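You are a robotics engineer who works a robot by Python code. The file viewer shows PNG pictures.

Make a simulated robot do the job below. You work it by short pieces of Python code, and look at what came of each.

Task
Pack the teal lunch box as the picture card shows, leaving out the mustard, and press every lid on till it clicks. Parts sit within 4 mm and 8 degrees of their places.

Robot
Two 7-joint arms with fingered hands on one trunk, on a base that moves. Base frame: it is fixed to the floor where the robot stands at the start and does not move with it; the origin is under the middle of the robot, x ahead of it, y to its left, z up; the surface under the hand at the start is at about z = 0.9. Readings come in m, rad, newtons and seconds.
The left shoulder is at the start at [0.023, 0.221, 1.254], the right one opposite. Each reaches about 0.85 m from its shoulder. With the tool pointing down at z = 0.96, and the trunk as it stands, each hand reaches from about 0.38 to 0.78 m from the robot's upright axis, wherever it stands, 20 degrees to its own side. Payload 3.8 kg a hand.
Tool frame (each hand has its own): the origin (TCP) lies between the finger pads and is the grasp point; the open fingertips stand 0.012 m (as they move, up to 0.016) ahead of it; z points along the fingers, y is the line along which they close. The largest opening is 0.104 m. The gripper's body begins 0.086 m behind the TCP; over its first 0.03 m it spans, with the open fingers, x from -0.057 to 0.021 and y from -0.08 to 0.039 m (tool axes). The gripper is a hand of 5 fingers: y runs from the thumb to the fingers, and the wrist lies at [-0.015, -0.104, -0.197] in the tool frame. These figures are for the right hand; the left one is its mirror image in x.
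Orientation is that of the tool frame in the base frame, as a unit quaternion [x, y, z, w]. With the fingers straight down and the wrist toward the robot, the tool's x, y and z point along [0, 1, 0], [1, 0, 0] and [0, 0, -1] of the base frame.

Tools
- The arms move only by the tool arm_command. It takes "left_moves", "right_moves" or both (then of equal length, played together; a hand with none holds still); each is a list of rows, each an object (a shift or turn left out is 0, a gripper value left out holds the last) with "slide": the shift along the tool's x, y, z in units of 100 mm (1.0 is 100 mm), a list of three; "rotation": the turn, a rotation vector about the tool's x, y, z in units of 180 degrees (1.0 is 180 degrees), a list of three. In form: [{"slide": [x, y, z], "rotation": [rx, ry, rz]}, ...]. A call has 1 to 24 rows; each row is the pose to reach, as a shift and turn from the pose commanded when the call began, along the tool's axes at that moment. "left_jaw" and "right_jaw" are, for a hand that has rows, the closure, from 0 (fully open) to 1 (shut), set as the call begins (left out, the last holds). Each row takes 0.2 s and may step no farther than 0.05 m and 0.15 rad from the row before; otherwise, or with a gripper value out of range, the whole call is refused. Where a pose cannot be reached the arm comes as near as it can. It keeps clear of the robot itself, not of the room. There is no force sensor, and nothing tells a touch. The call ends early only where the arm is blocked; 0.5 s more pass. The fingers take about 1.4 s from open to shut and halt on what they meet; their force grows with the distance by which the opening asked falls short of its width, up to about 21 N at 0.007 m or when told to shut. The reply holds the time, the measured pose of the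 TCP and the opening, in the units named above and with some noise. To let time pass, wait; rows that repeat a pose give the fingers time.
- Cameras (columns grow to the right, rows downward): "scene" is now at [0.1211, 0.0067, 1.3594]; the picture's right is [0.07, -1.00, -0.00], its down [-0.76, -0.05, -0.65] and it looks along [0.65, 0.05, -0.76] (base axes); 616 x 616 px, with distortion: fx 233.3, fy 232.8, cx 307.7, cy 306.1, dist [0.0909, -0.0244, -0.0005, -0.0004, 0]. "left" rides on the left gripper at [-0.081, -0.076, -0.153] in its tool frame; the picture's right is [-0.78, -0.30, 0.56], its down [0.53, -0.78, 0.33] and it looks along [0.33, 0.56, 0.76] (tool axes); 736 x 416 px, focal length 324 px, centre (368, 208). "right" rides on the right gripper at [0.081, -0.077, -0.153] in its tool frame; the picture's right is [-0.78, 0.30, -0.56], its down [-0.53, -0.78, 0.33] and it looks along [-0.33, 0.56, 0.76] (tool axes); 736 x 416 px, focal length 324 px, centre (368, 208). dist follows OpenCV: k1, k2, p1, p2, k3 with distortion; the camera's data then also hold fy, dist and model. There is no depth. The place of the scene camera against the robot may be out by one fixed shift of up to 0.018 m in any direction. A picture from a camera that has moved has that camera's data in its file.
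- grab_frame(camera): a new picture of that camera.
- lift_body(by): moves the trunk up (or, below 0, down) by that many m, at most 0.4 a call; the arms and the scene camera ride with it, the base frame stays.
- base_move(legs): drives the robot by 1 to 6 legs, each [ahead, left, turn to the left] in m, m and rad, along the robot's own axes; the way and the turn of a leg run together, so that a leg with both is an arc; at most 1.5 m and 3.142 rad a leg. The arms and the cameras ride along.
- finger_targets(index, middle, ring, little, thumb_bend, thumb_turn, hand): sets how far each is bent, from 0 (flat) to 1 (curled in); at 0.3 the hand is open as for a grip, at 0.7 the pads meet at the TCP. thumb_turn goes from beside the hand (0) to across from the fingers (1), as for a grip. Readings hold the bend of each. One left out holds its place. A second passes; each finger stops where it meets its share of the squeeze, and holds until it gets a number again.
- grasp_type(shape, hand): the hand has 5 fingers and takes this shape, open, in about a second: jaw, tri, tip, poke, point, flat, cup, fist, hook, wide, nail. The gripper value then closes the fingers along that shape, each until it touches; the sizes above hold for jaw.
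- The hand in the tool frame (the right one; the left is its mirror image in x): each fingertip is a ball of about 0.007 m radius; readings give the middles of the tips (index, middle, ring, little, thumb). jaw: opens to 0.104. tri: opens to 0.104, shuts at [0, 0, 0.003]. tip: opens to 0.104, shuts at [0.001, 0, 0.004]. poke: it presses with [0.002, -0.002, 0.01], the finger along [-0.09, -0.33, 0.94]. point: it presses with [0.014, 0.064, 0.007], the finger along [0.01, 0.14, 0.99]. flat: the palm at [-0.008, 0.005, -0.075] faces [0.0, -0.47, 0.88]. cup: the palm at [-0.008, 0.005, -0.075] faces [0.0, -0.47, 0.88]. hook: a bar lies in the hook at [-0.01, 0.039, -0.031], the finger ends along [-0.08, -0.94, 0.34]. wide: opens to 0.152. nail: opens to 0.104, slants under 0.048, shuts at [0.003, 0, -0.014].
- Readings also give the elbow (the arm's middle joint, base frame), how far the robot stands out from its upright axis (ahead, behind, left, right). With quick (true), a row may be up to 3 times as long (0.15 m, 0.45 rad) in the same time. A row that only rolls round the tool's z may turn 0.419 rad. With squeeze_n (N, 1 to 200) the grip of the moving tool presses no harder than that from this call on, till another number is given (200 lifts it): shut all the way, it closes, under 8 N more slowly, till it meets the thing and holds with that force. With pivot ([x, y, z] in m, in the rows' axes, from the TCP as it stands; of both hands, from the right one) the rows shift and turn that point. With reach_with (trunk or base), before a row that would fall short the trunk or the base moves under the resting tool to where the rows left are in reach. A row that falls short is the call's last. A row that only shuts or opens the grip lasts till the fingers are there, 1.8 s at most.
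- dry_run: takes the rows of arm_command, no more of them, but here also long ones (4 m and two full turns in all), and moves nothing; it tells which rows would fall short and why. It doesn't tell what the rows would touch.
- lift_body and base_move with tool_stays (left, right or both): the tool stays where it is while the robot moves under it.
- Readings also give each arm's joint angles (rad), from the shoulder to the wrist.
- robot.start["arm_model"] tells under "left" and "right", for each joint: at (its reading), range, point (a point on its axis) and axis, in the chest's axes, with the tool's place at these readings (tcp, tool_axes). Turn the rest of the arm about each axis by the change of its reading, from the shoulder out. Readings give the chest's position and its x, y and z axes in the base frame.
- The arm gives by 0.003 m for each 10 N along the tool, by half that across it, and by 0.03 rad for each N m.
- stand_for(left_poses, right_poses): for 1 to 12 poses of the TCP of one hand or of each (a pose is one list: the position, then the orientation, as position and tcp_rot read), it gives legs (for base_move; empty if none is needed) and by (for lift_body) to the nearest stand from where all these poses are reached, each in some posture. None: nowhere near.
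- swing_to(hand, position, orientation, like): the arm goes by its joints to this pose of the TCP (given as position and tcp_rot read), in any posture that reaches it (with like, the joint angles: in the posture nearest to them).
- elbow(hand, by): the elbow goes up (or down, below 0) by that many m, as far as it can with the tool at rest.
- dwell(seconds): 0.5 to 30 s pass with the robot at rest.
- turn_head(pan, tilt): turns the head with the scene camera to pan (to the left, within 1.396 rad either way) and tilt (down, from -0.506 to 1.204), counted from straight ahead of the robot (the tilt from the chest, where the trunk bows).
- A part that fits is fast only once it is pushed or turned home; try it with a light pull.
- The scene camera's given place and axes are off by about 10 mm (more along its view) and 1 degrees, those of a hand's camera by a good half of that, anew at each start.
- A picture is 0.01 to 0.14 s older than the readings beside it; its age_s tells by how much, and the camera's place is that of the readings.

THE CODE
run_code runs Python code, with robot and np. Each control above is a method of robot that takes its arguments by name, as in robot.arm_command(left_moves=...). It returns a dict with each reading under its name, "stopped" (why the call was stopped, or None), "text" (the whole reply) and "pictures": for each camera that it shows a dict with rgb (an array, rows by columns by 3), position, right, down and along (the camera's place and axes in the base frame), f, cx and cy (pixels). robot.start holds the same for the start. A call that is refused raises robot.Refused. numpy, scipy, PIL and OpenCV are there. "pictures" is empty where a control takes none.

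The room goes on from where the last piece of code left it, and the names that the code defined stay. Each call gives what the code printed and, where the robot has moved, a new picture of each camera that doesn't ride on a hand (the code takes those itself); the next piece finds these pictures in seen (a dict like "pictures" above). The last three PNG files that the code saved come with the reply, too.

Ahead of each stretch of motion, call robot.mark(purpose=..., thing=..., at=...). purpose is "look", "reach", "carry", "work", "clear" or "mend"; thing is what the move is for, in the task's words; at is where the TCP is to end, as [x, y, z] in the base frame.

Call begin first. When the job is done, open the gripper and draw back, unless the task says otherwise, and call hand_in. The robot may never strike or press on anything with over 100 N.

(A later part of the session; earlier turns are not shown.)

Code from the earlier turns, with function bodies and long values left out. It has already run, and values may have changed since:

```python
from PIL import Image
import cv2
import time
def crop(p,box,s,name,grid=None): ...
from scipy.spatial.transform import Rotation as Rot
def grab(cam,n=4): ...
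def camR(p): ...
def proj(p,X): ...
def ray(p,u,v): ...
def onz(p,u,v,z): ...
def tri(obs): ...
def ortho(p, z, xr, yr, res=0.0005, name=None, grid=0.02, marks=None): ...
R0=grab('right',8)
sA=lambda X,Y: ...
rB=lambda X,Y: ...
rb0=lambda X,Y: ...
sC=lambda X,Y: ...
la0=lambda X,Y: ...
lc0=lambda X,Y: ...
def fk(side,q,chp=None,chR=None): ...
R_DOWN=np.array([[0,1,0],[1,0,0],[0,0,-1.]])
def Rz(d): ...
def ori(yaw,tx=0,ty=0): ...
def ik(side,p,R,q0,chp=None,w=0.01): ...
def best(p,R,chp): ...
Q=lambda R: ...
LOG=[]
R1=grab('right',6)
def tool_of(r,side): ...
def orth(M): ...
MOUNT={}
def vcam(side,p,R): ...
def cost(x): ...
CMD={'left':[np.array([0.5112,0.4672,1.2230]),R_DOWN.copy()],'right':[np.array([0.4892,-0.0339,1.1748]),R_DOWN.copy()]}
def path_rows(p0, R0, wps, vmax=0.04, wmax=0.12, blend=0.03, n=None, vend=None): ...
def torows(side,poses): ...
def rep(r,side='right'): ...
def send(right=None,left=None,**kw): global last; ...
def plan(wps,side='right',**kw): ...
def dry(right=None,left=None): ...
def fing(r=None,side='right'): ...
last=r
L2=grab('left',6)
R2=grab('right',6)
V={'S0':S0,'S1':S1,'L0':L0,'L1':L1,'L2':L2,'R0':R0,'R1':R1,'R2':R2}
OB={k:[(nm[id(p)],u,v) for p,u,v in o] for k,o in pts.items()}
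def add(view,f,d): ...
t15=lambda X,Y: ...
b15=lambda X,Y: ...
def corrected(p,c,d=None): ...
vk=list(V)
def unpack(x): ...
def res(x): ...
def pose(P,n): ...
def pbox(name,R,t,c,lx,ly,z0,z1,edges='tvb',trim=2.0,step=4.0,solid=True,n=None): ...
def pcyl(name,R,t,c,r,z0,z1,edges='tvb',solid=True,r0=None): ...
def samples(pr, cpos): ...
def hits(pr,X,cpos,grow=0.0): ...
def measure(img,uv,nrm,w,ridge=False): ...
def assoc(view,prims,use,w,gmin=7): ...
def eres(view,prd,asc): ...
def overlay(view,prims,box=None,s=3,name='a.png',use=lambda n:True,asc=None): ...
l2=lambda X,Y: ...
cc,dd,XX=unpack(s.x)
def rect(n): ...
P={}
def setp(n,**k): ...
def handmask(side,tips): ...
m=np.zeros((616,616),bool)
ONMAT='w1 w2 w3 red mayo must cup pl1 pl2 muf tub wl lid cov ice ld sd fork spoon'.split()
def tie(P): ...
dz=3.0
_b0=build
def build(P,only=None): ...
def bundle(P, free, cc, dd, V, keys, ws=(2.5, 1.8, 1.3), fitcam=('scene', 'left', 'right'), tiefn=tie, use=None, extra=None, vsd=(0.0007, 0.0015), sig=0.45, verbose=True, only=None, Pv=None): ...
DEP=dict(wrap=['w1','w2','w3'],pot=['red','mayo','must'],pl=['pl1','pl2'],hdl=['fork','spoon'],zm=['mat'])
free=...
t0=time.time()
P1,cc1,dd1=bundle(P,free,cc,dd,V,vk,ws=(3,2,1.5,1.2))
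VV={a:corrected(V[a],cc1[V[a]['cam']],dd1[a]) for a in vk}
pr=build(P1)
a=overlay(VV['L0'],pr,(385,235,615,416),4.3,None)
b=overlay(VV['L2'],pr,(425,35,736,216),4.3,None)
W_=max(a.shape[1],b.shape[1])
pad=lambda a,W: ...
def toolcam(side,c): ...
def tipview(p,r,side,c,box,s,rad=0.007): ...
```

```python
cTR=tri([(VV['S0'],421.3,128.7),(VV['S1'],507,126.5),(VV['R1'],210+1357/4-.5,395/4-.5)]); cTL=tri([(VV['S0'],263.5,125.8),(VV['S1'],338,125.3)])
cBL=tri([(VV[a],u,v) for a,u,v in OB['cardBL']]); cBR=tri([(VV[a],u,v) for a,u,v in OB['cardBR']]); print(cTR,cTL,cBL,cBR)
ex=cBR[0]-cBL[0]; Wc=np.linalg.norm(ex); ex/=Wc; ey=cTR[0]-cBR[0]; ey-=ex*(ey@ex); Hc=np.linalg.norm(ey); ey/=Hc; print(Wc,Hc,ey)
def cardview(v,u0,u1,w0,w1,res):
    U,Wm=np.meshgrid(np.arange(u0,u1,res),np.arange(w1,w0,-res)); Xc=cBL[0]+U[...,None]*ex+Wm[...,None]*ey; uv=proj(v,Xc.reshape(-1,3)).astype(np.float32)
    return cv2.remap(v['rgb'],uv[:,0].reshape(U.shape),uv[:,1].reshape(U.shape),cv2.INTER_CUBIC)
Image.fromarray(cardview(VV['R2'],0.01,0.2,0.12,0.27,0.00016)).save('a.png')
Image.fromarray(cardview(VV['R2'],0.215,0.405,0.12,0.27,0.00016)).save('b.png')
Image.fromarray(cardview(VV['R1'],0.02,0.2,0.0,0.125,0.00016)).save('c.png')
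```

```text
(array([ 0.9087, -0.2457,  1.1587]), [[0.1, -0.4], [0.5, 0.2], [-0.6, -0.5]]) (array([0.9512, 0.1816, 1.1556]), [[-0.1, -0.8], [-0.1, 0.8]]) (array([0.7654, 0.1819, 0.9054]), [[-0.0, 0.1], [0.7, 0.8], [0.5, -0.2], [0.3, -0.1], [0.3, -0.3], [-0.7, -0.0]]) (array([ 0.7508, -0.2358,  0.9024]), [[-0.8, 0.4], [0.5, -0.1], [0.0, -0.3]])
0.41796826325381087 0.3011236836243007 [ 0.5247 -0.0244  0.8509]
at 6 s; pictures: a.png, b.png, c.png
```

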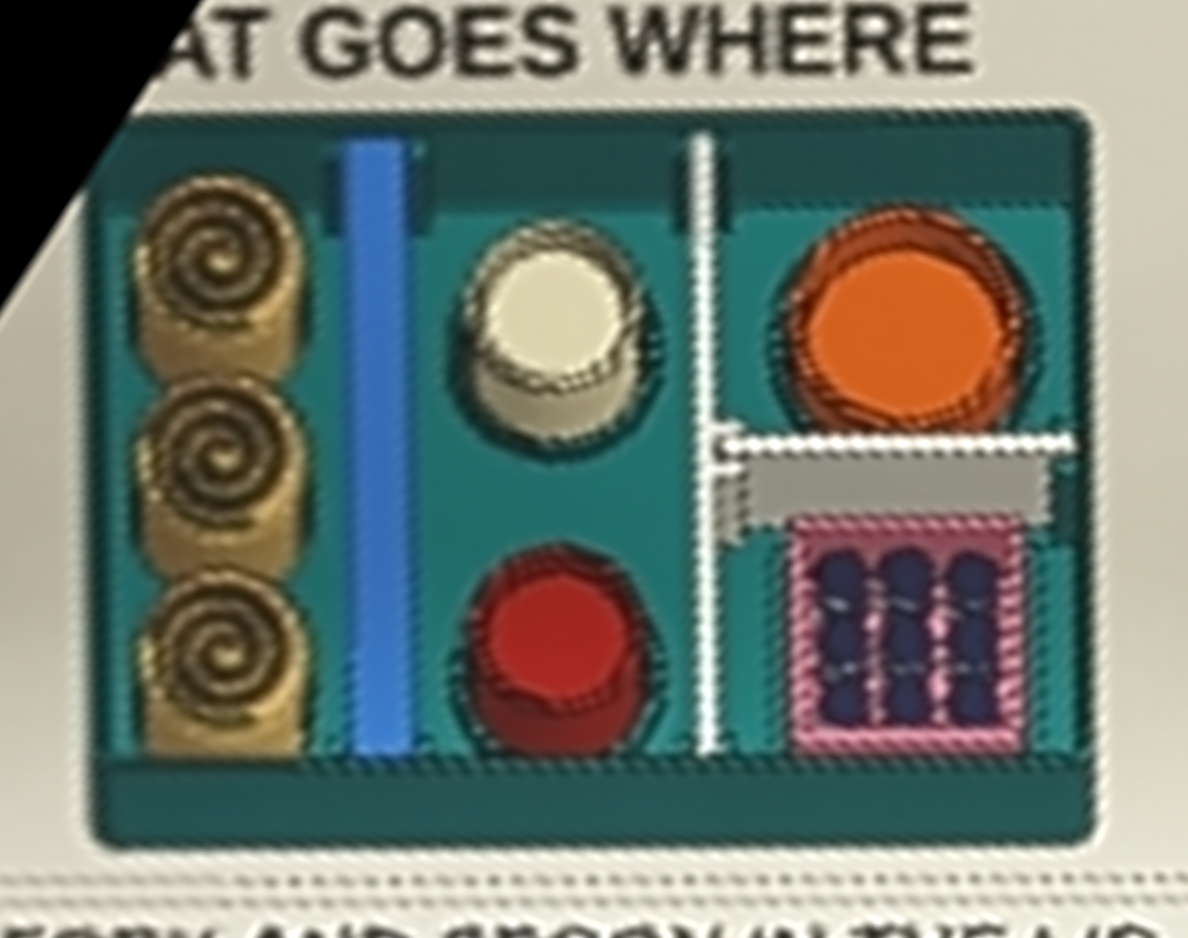

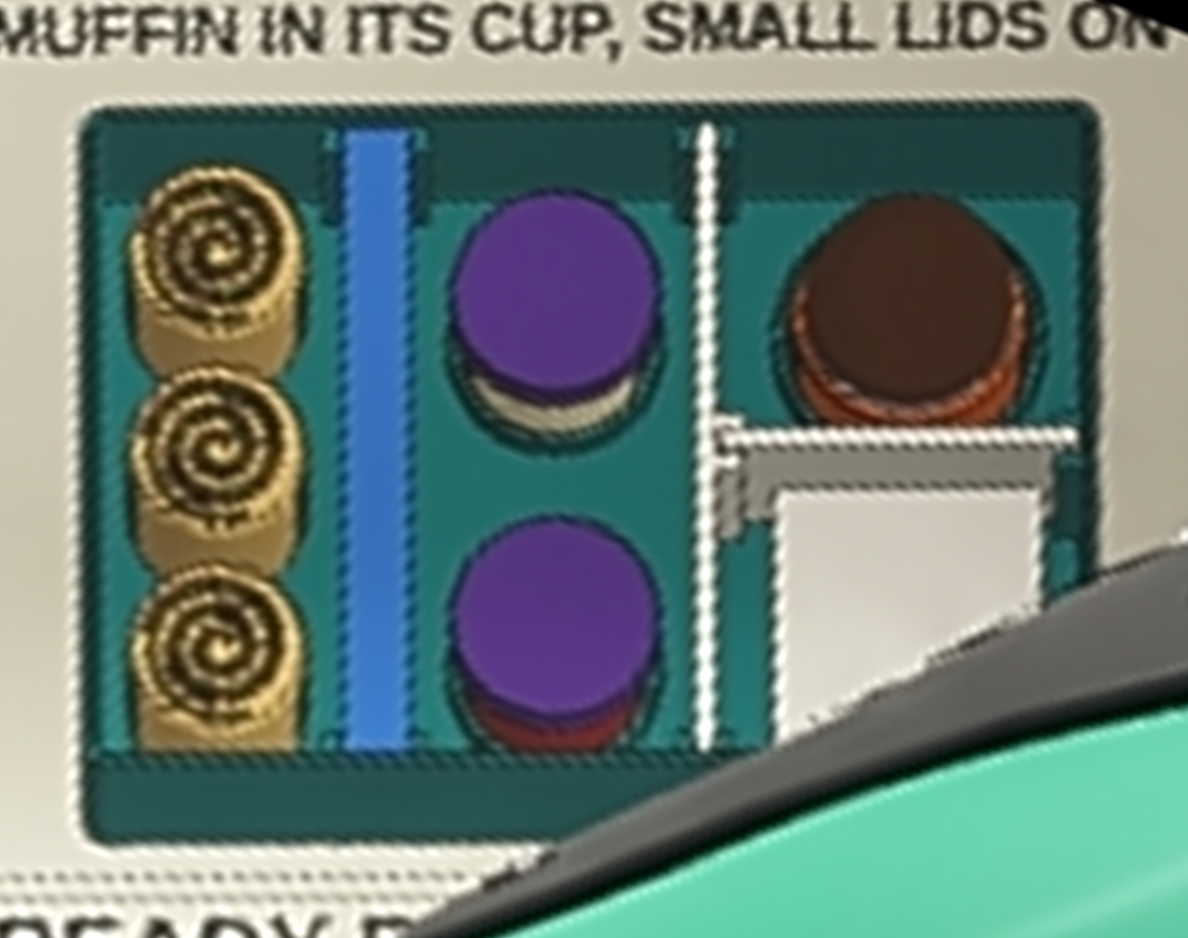

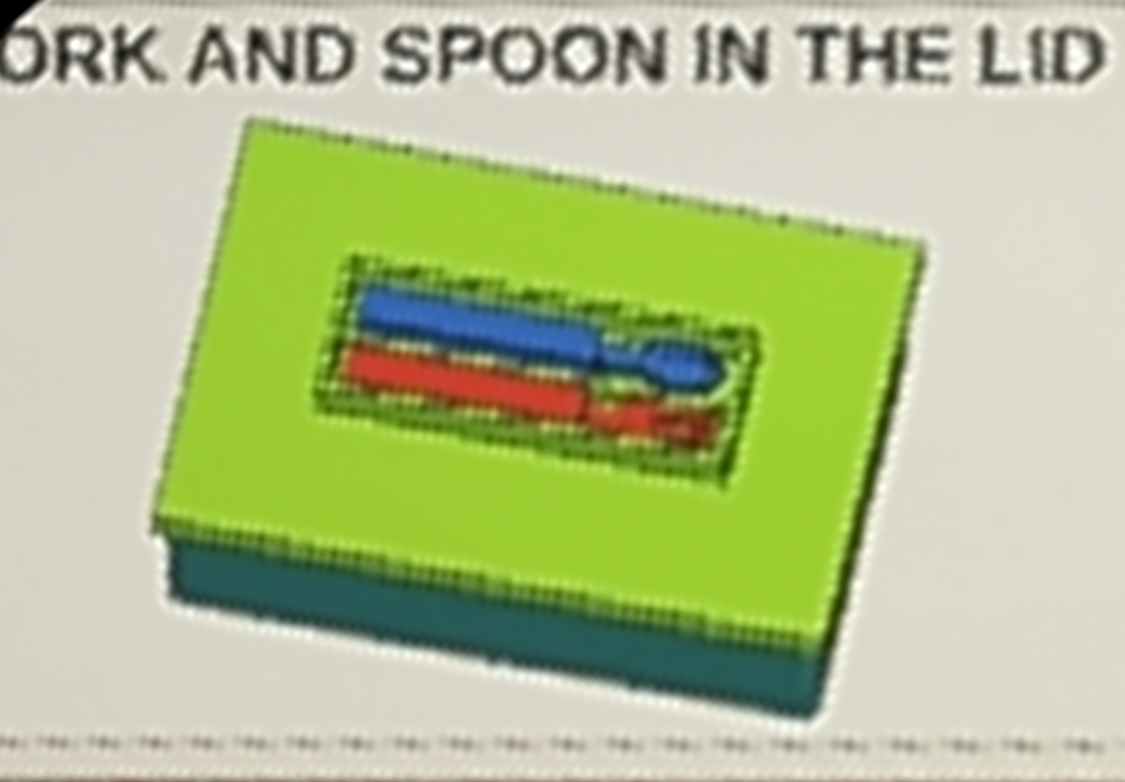

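```python
P=P1; cc=cc1; dd=dd1
for n in ('lid','cov','wl'): P[n+'.h']=9.6; P[n+'.t']=9.6
P['pl.t']=9.6; P['box.z']=903; P['box.h']=54.16; P['box.zf']=3; P['box.rh']=4; P['mat.z']=903
def toolof(k):
    v=corrected(V[k],np.zeros(6),dd.get(k,np.zeros(6))); t,M=MOUNT[v['cam']]; R=camR(v)@M.T; return v['position']-R@t,R
for k in ('R0','R1','R2','L2'):
    a,B=toolof(k); print(k,a,np.degrees(Rot.from_matrix(B@R_DOWN.T).as_rotvec()))
def mv(wps,jaw=None,sq=None,side='right',**kw):
    k={}
    if jaw is not None: k[side+'_jaw']=float(jaw)
    if sq is not None: k['squeeze_n']=sq
    return send(**{side:plan(wps,side,**kw)},**k)
def grip(jaw,sq=None,side='right'):
    k={side+'_jaw':float(jaw)}
    if sq is not None: k['squeeze_n']=sq
    r=send(**{side:[tuple(CMD[side])]},**k); fing(r,side); return r
cl=lambda w:float(np.clip(1-w/103.5,0,1))
def snap(k,cam='right',n=3):
    p=grab(cam,n); p['r']={a:b for a,b in last.items() if a!='pictures'}
    if cam!='scene':
        p['mask']=handmask(cam,np.array(last[cam+'_fingertips'])); p['cmd']=(CMD[cam][0].copy(),CMD[cam][1].copy())
    V[k]=p; dd[k]=np.zeros(6); return p
cv=lambda k:corrected(V[k],cc[V[k]['cam']],dd[k])
for k,c_ in (('R2','right'),('L2','left')): V[k]['cmd']=(CMD[c_][0].copy(),CMD[c_][1].copy()); V[k]['r']={a:b for a,b in last.items() if a!='pictures'}
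tg=np.array([0.415,-0.0994,0.947])
robot.mark(purpose='reach',thing='wrap',at=tg.tolist())
mv([(tg,ori(45))],vmax=0.025)
snap('R3'); overlay(cv('R3'),build(P),(100,0,600,416),2.6,'a.png');
```

```text
R0 [ 0.4892 -0.2423  1.1752] [-0.0214  0.089   0.022 ]
R1 [ 0.4896 -0.0324  1.1751] [-0.1117  0.0655  0.101 ]
R2 [ 0.4137 -0.0985  1.036 ] [ 0.033  -0.2665 45.1658]
L2 [0.4386 0.5098 1.0599] [-32.9777  39.3717  14.6472]
right t 7.3 stopped None pos [ 0.4163 -0.101   0.9474] err mm [ 1.3 -1.6  0.4] deg [ 0.06 -0.15  0.08] w 0.0544 q [-0.019, 0.778, 0.183, 1.997, 1.201, -1.384, -0.571]
at 7 s; pictures: scene, a.png
```

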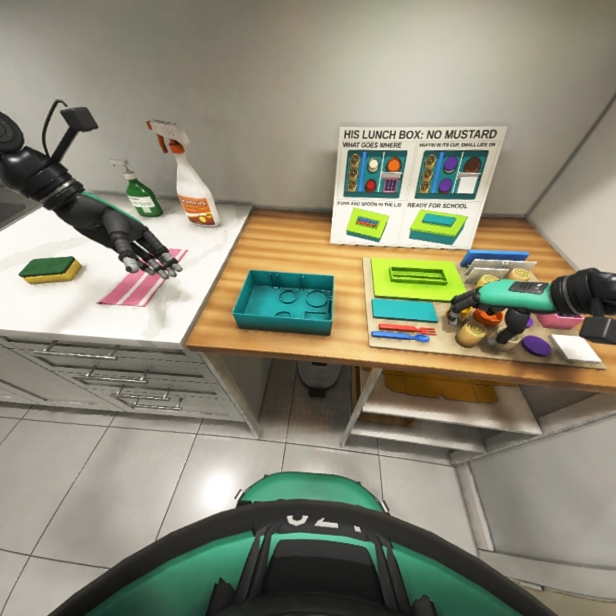

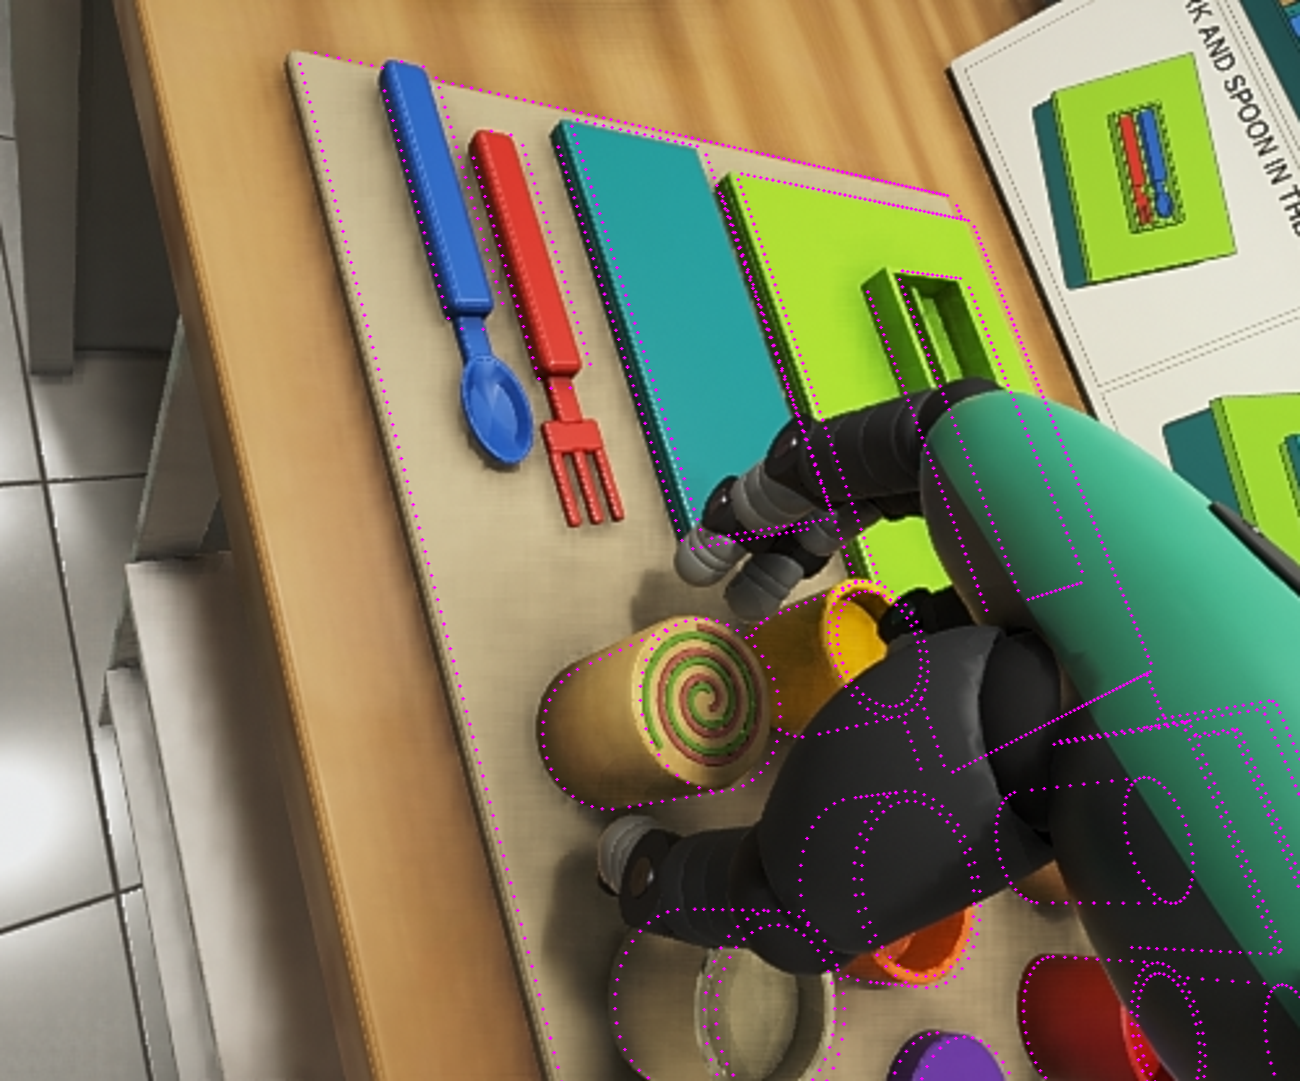

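```python
for k in ('lid.t','cov.t','wl.t','pl.t'): free.pop(k,None)
def tie(P):
    for n in ONMAT: P[n+'.z']=P['zm']
    for n in ('lid','cov','wl','pl'): P[n+'.t']=P[n+'.h']
    return P
_,_,d3=bundle(P,{},cc,dd,V,['R3'],ws=(6,4,2.5,1.5),fitcam=(),vsd=(.002,.003),tiefn=tie); dd['R3']=d3['R3']; print(dd['R3'][:3]*1000,np.degrees(dd['R3'][3:]))
vk=['S0','S1','L0','L1','L2','R0','R1','R2','R3']
P2,cc2,dd2=bundle(P,free,cc,dd,V,vk,ws=(2,1.5,1.2),tiefn=tie)
for a in vk: print(a,(dd2[a][:3]*1000).round(2),np.degrees(dd2[a][3:]).round(2))
overlay(corrected(V['R3'],cc2['right'],dd2['R3']),build(P2),(100,0,600,416),2.6,'a.png');
```

```text
{'R3': (746, 0.22)}

[ 0.6908 -1.2987  1.277 ] [0.0881 0.1058 0.1181]
{'S0': (2413, 0.19), 'S1': (2536, 0.21), 'L0': (1067, 0.12), 'L1': (398, 0.16), 'L2': (884, 0.2), 'R0': (2026, 0.14), 'R1': (1605, 0.13), 'R2': (1201, 0.16), 'R3': (716, 0.16)}
scene [-0.62  9.71  5.56] [-0.17  0.28  0.33] +- [1.16 1.16 1.36]
left [ 0.01  5.9  -9.97] [-0.44 -0.62 -0.73] +- [1.3  1.17 1.2 ]
right [-2.02 -2.52  1.77] [-0.53  0.74 -0.34] +- [0.79 0.78 1.03]
zm 907.34(1.0); box.x 487.77(0.8); box.y 286.43(0.9); box.a -2.29(0.1); box.lx 144.40(0.3); box.ly 213.76(0.4); box.h 54.64(1.0); box.rx1 35.83(0.1); box.ry1 7.10(0.2); box.rr 22.26(0.1); box.cx1 36.67(0.2); box.cy1 -67.29(0.3); box.cr 28.17(0.1); box.sx -36.99(0.2); box.sy -67.33(0.3); box.sl 56.96(0.3); box.rh 4.55(1.0); mat.x 532.43(0.6); mat.y -121.12(0.7); mat.a -2.50(0.1); mat.lx 306.90(0.6); mat.ly 429.16(1.1); w1.x 414.47(0.6); w1.y -99.47(0.5); w2.x 559.54(0.6); w2.y -186.89(0.6); w3.x 586.08(0.7); w3.y -264.92(0.7); red.x 540.31(0.6); red.y -236.97(0.6); mayo.x 411.62(0.6); mayo.y -163.43(0.6); must.x 482.23(0.5); must.y -102.58(0.6); cup.x 479.35(0.6); cup.y -166.42(0.6); pl1.x 476.65(0.6); pl1.y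 -232.35(0.6); pl2.x 408.79(0.6); pl2.y -229.50(0.6); wrap.r 18.26(0.1); wrap.h 45.32(0.2); pot.r 18.84(0.1); pot.h 35.14(0.2); pot.ri 15.98(0.1); cup.r 24.79(0.1); cup.h 21.00(0.4); cup.ri 22.01(0.1); cup.r0 24.75(0.2); pl.r 22.22(0.1); pl.h 9.07(0.3); tub.x 483.67(0.6); tub.y -300.63(0.7); tub.a -2.43(0.4); tub.lx 49.66(0.3); tub.ly 49.90(0.3); tub.h 36.96(0.4); tub.t 3.06(0.2); wl.x 407.36(0.7); wl.y -296.80(0.7); wl.a -2.25(0.6); wl.lx 56.82(0.5); wl.ly 57.05(0.5); wl.h 9.69(0.5); lid.x 601.73(0.6); lid.y -41.75(0.6); lid.a -2.80(0.1); lid.lx 152.18(0.3); lid.ly 221.38(0.4); lid.h 9.57(0.1); lid.tx 49.22(0.2); lid.ty 134.88(0.4); lid.th 14.06(0.2); cov.x 488.80(0.6); cov.y 11.81(0.6); cov.a -2.56(0.1); cov.lx 55.42(0.2); cov.ly 141.27(0.3); cov.h 8.91(0.2); ice.x 664.09(0.8); ice.y -245.16(0.8); ice.a -2.36(0.3); ice.lx 13.72(0.3); ice.ly 136.34(0.6); ice.h 48.45(0.6); ld.x 626.53(0.7); ld.y -243.83(0.7); ld.a -2.43(0.3); ld.lx 4.70(0.3); ld.ly 136.93(0.7); ld.h 49.46(0.6); sd.x 594.14(0.7); sd.y -199.40(0.7); sd.a -2.37(0.5); sd.lx 4.54(0.3); sd.ly 74.78(0.5); sd.h 49.92(0.6); fork.x 435.72(0.6); fork.y 14.68(0.7); fork.a -2.37(0.3); spoon.x 414.39(0.6); spoon.y 33.70(0.7); spoon.a -2.32(0.2); hdl.w 11.91(0.2); hdl.l 78.75(0.6); hdl.h 7.83(0.3)
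S0 [0.08 0.1  0.05] [ 0.   -0.01  0.02]
S1 [-0.11 -0.09 -0.13] [-0.    0.02 -0.02]
L0 [-0.16  0.32  0.2 ] [ 0.02  0.01 -0.05]
L1 [-0.2  -0.07 -0.42] [-0.01  0.    0.03]
L2 [0.37 0.01 0.27] [-0.03 -0.04 -0.01]
R0 [ 0.62 -0.04  0.01] [-0.04  0.   -0.03]
R1 [-0.31  0.25 -0.51] [-0.06 -0.03 -0.01]
R2 [-0.39  0.25 -0.34] [ 0.05 -0.05 -0.02]
R3 [ 0.31 -0.54  0.79] [0.02 0.1  0.04]
at 7 s; pictures: a.png
```

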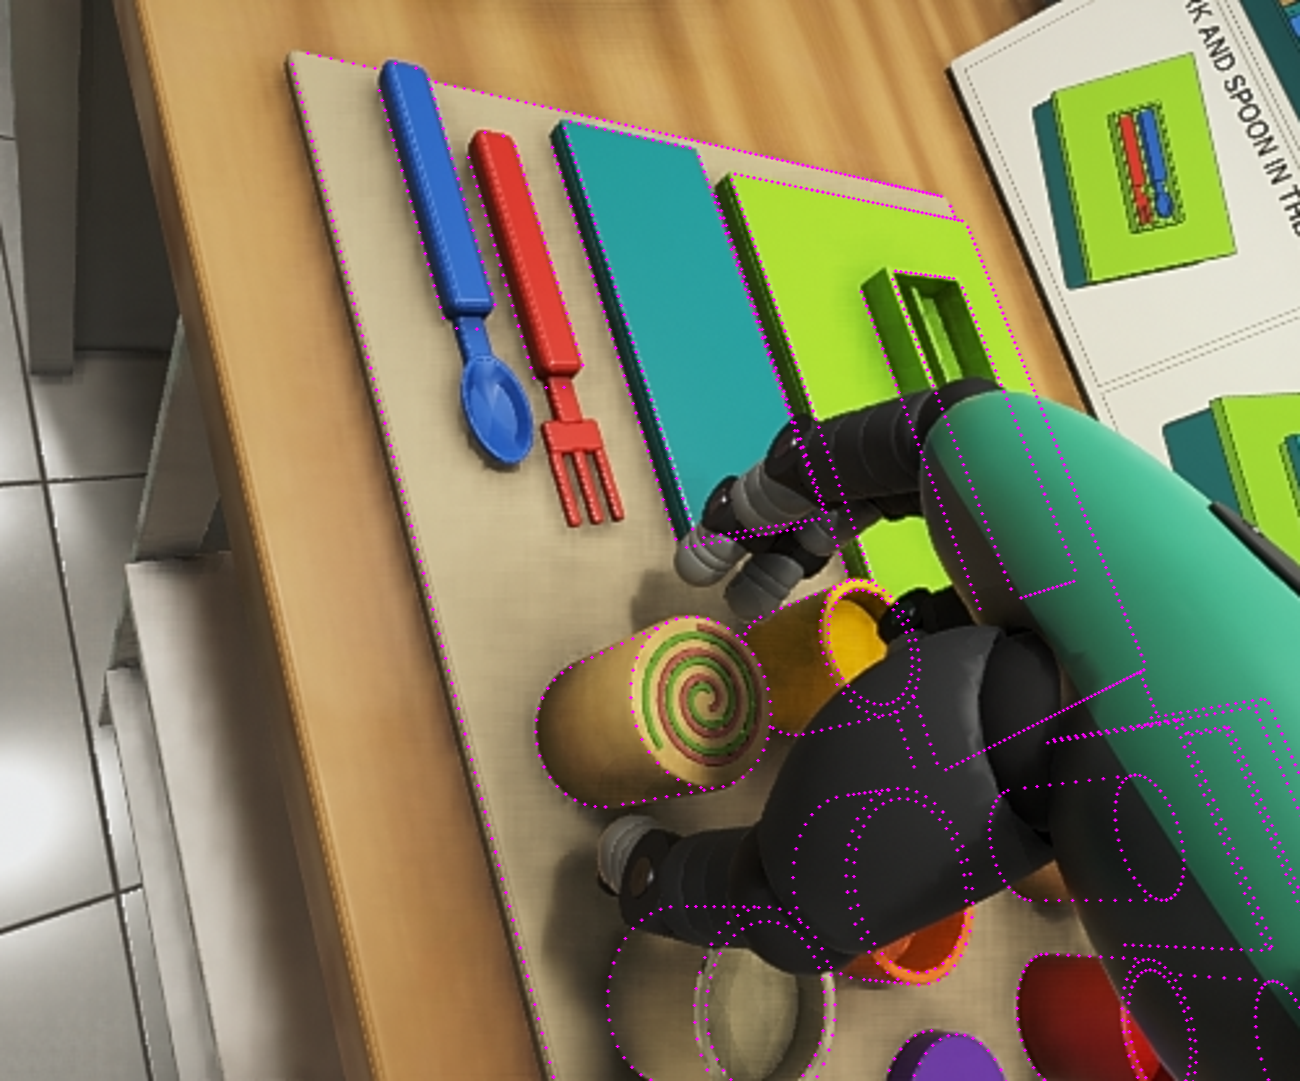

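```python
P,cc,dd=P2,cc2,dd2
def intool(k,X):
    a,B=toolof(k); return B.T@(np.array(X)/1000-a)*1000
print(toolof('R3')[0],intool('R3',[P['w1.x'],P['w1.y'],P['zm']+P['wrap.h']]))
grip(1.0,8)
snap('R4'); 
def loc(k,ws=(5,3,2,1.3),only=None,use=None):
    global dd
    _,_,d=bundle(P,{},cc,dd,V,[k],ws=ws,fitcam=(),vsd=(.001,.002),tiefn=lambda P:P,only=only,use=use,verbose=False); dd[k]=d[k]
    a,B=toolof(k) if V[k]['cam']!='scene' else (0,0)
    print(k,'dv',(dd[k][:3]*1000).round(1),np.degrees(dd[k][3:]).round(2),'tool-cmd',((a-V[k]['cmd'][0])*1000).round(1) if 'cmd' in V[k] else '',np.degrees(Rot.from_matrix(B@V[k]['cmd'][1].T).as_rotvec()).round(2) if 'cmd' in V[k] else '')
def fitobj(keys,fr,ws=(5,3,2,1.3),only=None,Pin=None,vsd=(1e-6,1e-6),use=None):
    Q,_,_=bundle(P if Pin is None else Pin,fr,cc,dd,V,keys,ws=ws,fitcam=(),vsd=vsd,tiefn=lambda P:P,only=only,use=use or (lambda k,n:n.split('/')[0] in {f.split('.')[0] for f in fr}))
    return Q
loc('R4',use=lambda k,n:n!='w1')
overlay(cv('R4'),build(P),(260,160,480,380),5,'a.png');
```

```text
[ 0.4162 -0.1     0.9473] [ 1.5781 -0.8143 -5.3239]
right t 9.2 stopped None pos [ 0.4164 -0.1008  0.9478] err mm [ 1.4 -1.4  0.8] deg [ 0.12 -0.3   0.08] w 0.03 q [-0.019, 0.778, 0.185, 1.997, 1.201, -1.384, -0.571]
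tri [0.58, 0.59, 0.98, 1.0, 0.57, 1.0] [[8.6, 22.0, 4.8], [-8.4, 21.1, 3.7], [-25.1, -6.5, -59.9], [-36.2, -7.8, -65.9], [0.8, -25.4, 2.6]]
R4 dv [ 0.4 -0.7  0.7] [0.04 0.1  0.05] tool-cmd [ 1.3 -0.5  0.6] [ 0.11 -0.11  0.15]
at 9 s; pictures: scene, a.png
```

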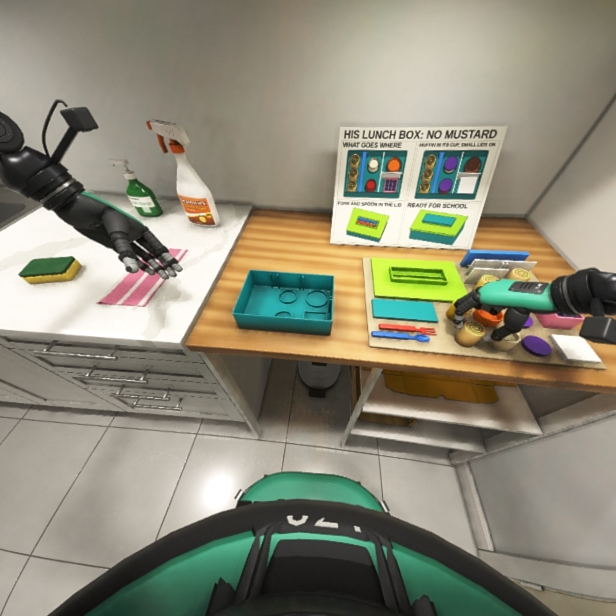

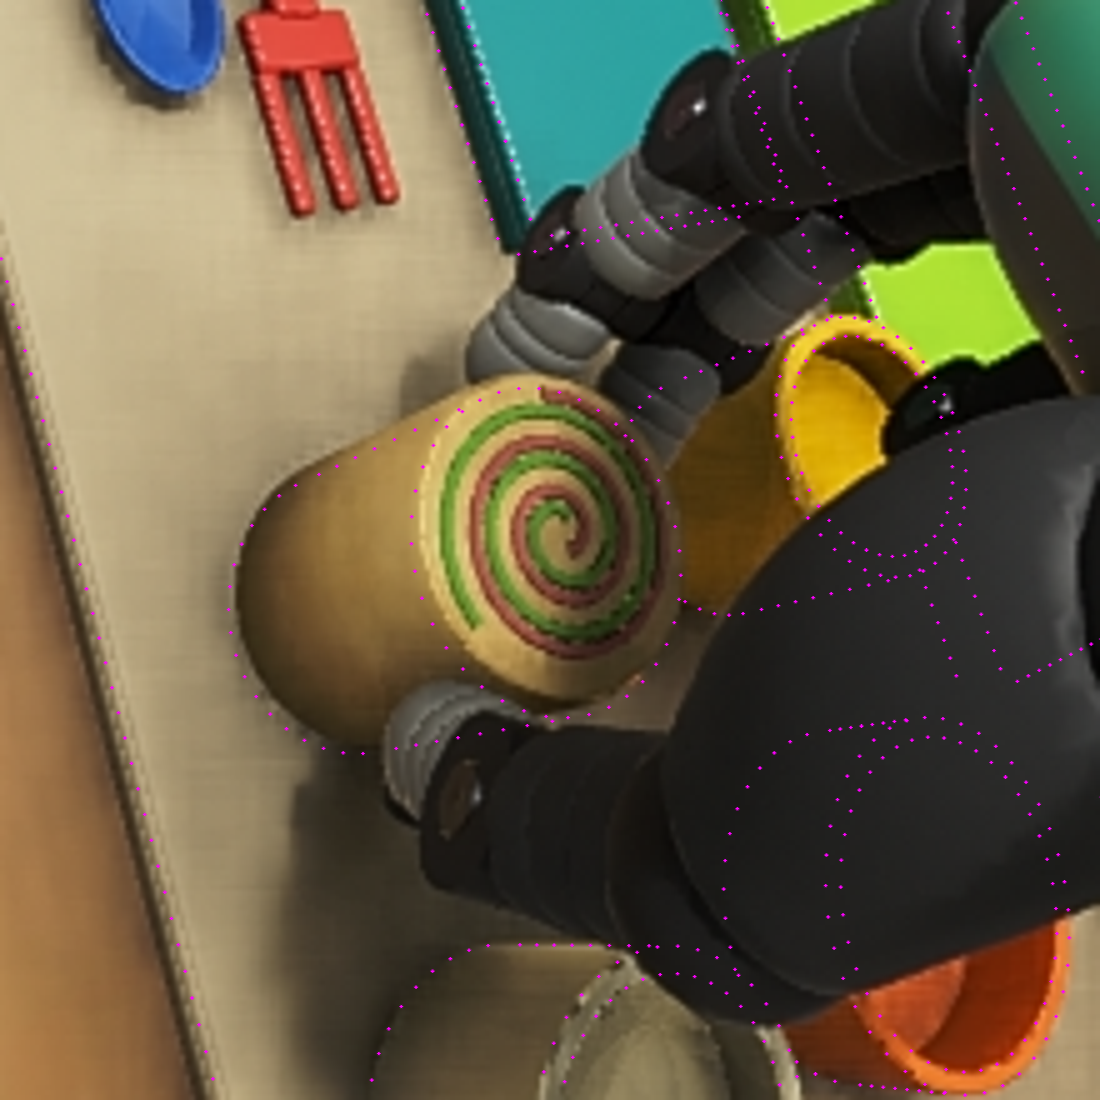

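```python
def bw(x,y,z=None,Q=None):
    Q=Q or P; R,t=pose(Q,'box'); p=t+R@np.array([x,y,0])/1000
    if z is not None: p[2]=z/1000
    return p
def hold(k,n,Q):
    a,B=toolof(k); R,t=pose(Q,n); return B.T@R,B.T@(t-a)
def carried(k,n,H,Q=None):
    Q=dict(Q or P); a,B=toolof(k); R=B@H[0]; t=(a+B@H[1])*1000; e=Rot.from_matrix(R).as_euler('xyz',degrees=True)
    Q.update({n+'.x':t[0],n+'.y':t[1],n+'.z':t[2],n+'.a':e[2],n+'.rx':e[0],n+'.ry':e[1]}); return Q
Q=fitobj(['R4'],{'w1.x':3,'w1.y':3}); H=hold('R4','w1',Q); print(H[1]*1000)
tg=bw(0,78.5,1008); p0=CMD['right'][0]
wp=[(np.r_[p0[:2],1.035],ori(45)),(np.r_[tg[:2],1.035],ori(0)),(tg,ori(0))]
pa=plan(wp,blend=0.04); print(len(pa),dry(pa+[(bw(0,78.5,946),ori(0))]))
robot.mark(purpose='carry',thing='wrap',at=bw(0,78.5,946).tolist())
send(pa); fing()
snap('R5'); snap('L5','left'); snap('S5','scene')
Q=carried('R5','w1',H)
overlay(cv('R5'),build(Q),(100,40,600,416),2.6,'a.png'); overlay(cv('L5'),build(Q),(380,0,736,300),3.6,'b.png');
```

```text
{'R4': (39, 0.26)}
w1.x 414.80(0.2); w1.y -97.20(0.2)
[ 2.9439  0.7255 40.2673]
17 every row is in reach
right fingertips at the last pose, as now bent (base frame): [[0.513, 0.373, 0.942], [0.512, 0.355, 0.942], [0.484, 0.339, 1.006], [0.483, 0.328, 1.012], [0.466, 0.364, 0.943]]
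right t 13.1 stopped None pos [0.4908 0.364  1.0087] err mm [-0.1 -0.9  0.7] deg [0.08 0.08 0.  ] w 0.0305 q [1.192, -0.084, -1.258, 1.393, 0.449, -1.628, 1.253]
tri [0.58, 0.59, 1.0, 1.0, 0.57, 1.0] [[8.6, 22.0, 4.8], [-8.4, 21.1, 3.7], [-25.8, -5.3, -64.6], [-37.1, -5.0, -71.5], [0.8, -25.4, 2.6]]
at 13 s; pictures: scene, a.png, b.png
```

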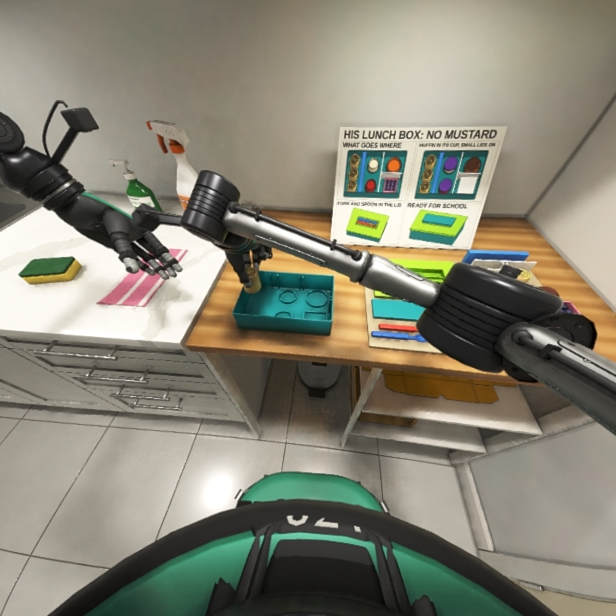

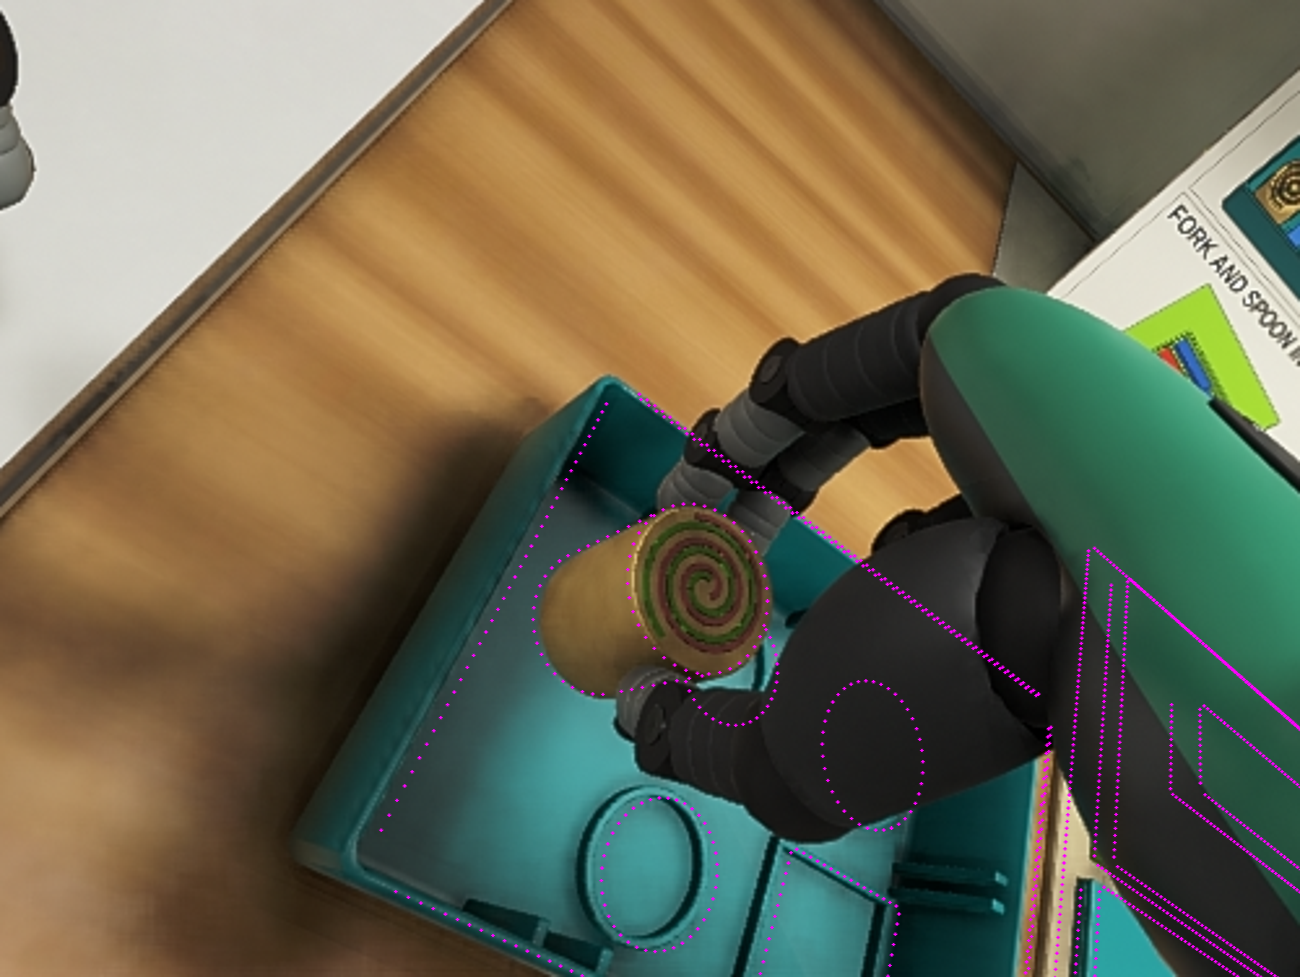

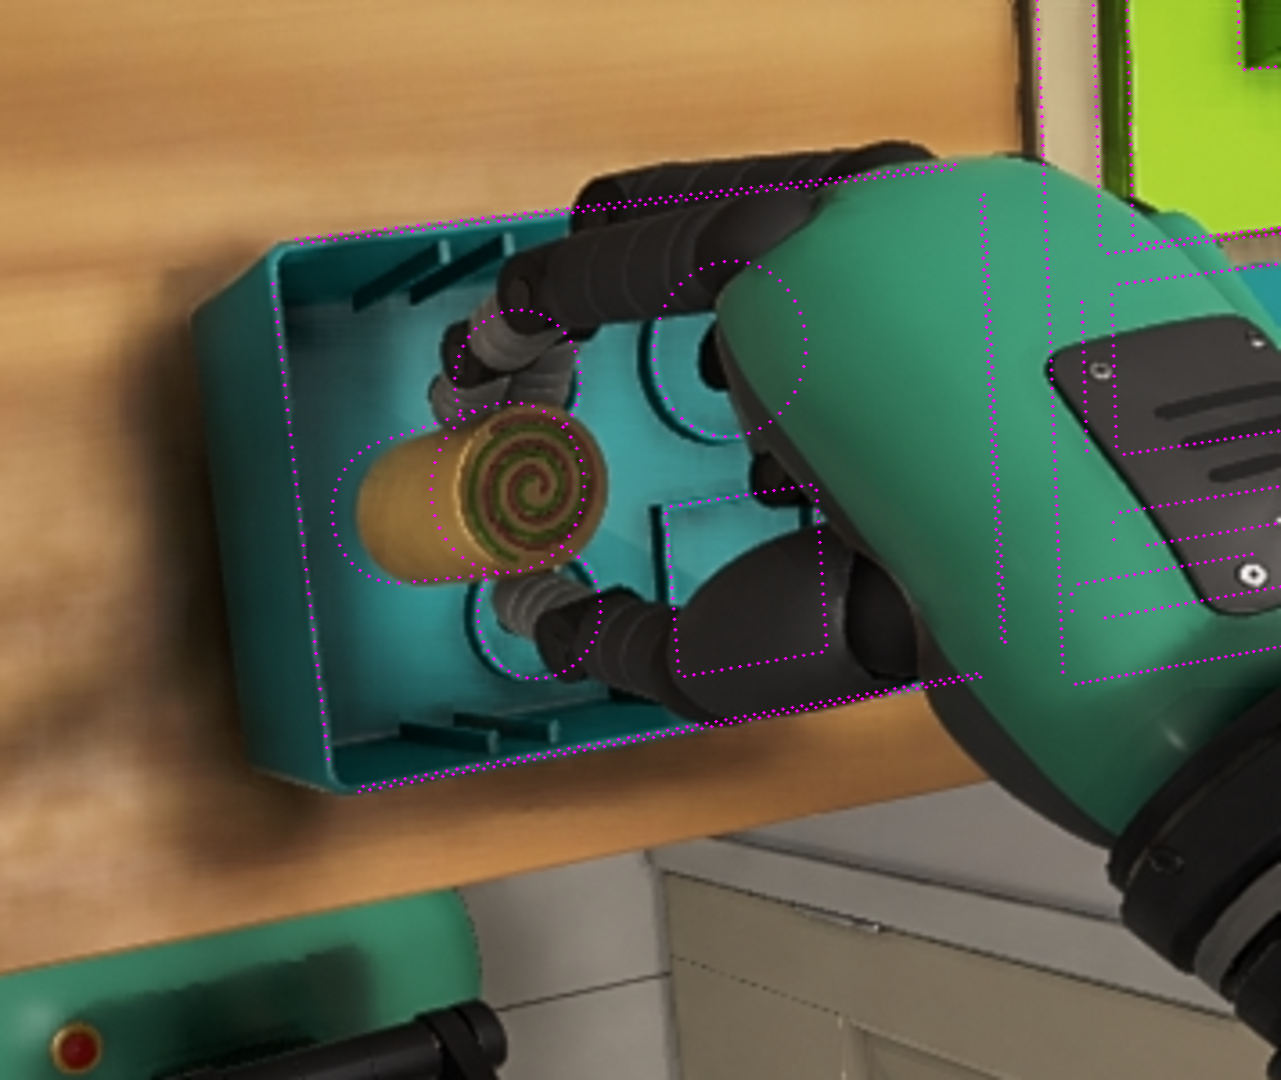

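```python
ALL=set(ONMAT)|{'mat','box'}
V['R5']['only']=['box','mat','cov']; V['L5']['only']=['box']
def addmask(k,polys):
    m=V[k]['mask'].astype(np.uint8)
    for p in polys: cv2.fillPoly(m,[np.array(p,np.int32)],1)
    V[k]['mask']=m>0
addmask('R5',[[(302,262),(360,228),(402,245),(402,290),(330,315),(302,300)]])
addmask('L5',[[(474,120),(500,85),(540,42),(640,35),(736,60),(736,300),(680,230),(560,205),(510,175),(474,160)]])
dd['R5']=np.array([0,-0.0065,0,0,0,0.])
_,_,d=bundle(P,{},cc,dd,V,['R5'],ws=(6,4,3,2,1.5),fitcam=(),vsd=(.01,.002),tiefn=tie); dd['R5']=d['R5']; print(dd['R5'][:3]*1000,np.degrees(dd['R5'][3:]))
vk=['S0','S1','L0','L1','L2','R0','R1','R2','R3','R5']
P3,cc3,dd3=bundle(P,free,cc,dd,V,vk,ws=(2,2,1.5,1.2),tiefn=tie)
for a in vk: print(a,(dd3[a][:3]*1000).round(2),np.degrees(dd3[a][3:]).round(2))
overlay(corrected(V['R5'],cc3['right'],dd3['R5']),build(P3),(180,150,560,416),3.5,'a.png');
```

```text
{'R5': (208, 0.26)}

[-0.4654 -4.4176  0.4854] [ 0.0251 -0.0111 -0.0806]
{'S0': (2407, 0.18), 'S1': (2516, 0.2), 'L0': (1062, 0.12), 'L1': (396, 0.17), 'L2': (884, 0.21), 'R0': (2027, 0.14), 'R1': (1588, 0.13), 'R2': (1201, 0.16), 'R3': (720, 0.16), 'R5': (198, 0.21)}
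scene [-1.24  9.36  3.22] [-0.19  0.24  0.33] +- [1.13 1.14 1.23]
left [ -2.75   6.22 -11.04] [-0.45 -0.58 -0.7 ] +- [1.04 1.03 1.16]
right [-1.21 -2.47  0.68] [-0.51  0.71 -0.35] +- [0.76 0.77 0.99]
zm 907.21(1.0); box.x 487.92(0.7); box.y 288.26(0.7); box.a -2.34(0.1); box.lx 145.01(0.2); box.ly 214.80(0.3); box.h 54.69(1.0); box.rx1 36.00(0.1); box.ry1 7.14(0.2); box.rr 22.36(0.1); box.cx1 36.86(0.2); box.cy1 -67.64(0.2); box.cr 28.30(0.1); box.sx -37.18(0.2); box.sy -67.62(0.2); box.sl 57.19(0.2); box.rh 4.15(1.0); mat.x 532.72(0.5); mat.y -120.87(0.6); mat.a -2.50(0.1); mat.lx 308.08(0.5); mat.ly 430.38(1.0); w1.x 414.31(0.5); w1.y -99.50(0.5); w2.x 559.90(0.6); w2.y -187.14(0.6); w3.x 586.50(0.6); w3.y -265.41(0.6); red.x 540.59(0.6); red.y -237.40(0.6); mayo.x 411.46(0.6); mayo.y -163.68(0.5); must.x 482.31(0.5); must.y -102.58(0.5); cup.x 479.45(0.6); cup.y -166.65(0.5); pl1.x 476.78(0.6); pl1.y -232.78(0.6); pl2.x 408.90(0.6); pl2.y -230.06(0.6); wrap.r 18.32(0.1); wrap.h 45.54(0.2); pot.r 18.90(0.1); pot.h 35.34(0.2); pot.ri 16.03(0.1); cup.r 24.90(0.1); cup.h 21.13(0.4); cup.ri 22.09(0.1); cup.r0 24.86(0.2); pl.r 22.22(0.1); pl.h 9.04(0.3); tub.x 483.80(0.6); tub.y -301.31(0.6); tub.a -2.40(0.4); tub.lx 49.84(0.3); tub.ly 50.07(0.3); tub.h 37.03(0.4); tub.t 3.07(0.2); wl.x 407.21(0.7); wl.y -297.48(0.7); wl.a -2.22(0.6); wl.lx 57.05(0.5); wl.ly 57.26(0.5); wl.h 9.77(0.5); lid.x 602.26(0.5); lid.y -41.45(0.6); lid.a -2.79(0.1); lid.lx 152.79(0.3); lid.ly 222.23(0.3); lid.h 9.62(0.1); lid.tx 49.41(0.2); lid.ty 135.34(0.3); lid.th 14.11(0.2); cov.x 488.89(0.5); cov.y 12.30(0.6); cov.a -2.54(0.1); cov.lx 55.59(0.2); cov.ly 141.89(0.3); cov.h 8.96(0.2); ice.x 664.86(0.7); ice.y -245.58(0.7); ice.a -2.37(0.3); ice.lx 13.77(0.3); ice.ly 136.81(0.6); ice.h 48.61(0.6);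 ld.x 627.14(0.7); ld.y -244.25(0.7); ld.a -2.43(0.2); ld.lx 4.72(0.3); ld.ly 137.37(0.7); ld.h 49.65(0.6); sd.x 594.64(0.7); sd.y -199.68(0.6); sd.a -2.37(0.5); sd.lx 4.56(0.3); sd.ly 75.08(0.5); sd.h 50.09(0.6); fork.x 435.70(0.6); fork.y 15.21(0.7); fork.a -2.41(0.3); spoon.x 414.23(0.6); spoon.y 34.28(0.7); spoon.a -2.33(0.2); hdl.w 11.61(0.2); hdl.l 78.93(0.6); hdl.h 8.11(0.3)
S0 [ 0.17 -0.12 -0.01] [-0.    0.    0.02]
S1 [-0.21  0.13 -0.06] [-0.   -0.   -0.02]
L0 [-0.03  0.05  0.07] [ 0.02  0.03 -0.07]
L1 [-0.06  0.16 -0.6 ] [-0.01 -0.03  0.05]
L2 [0.32 0.28 0.63] [-0.02 -0.03 -0.01]
R0 [ 0.74 -0.14  0.05] [-0.03  0.02 -0.01]
R1 [-0.23  0.63 -0.02] [-0.04 -0.06  0.01]
R2 [-0.71  0.55 -0.51] [ 0.06 -0.06 -0.  ]
R3 [-0.1  -0.25  0.29] [0.03 0.08 0.06]
R5 [-0.11 -1.23  0.17] [-0.03  0.05 -0.07]
at 13 s; pictures: a.png
```

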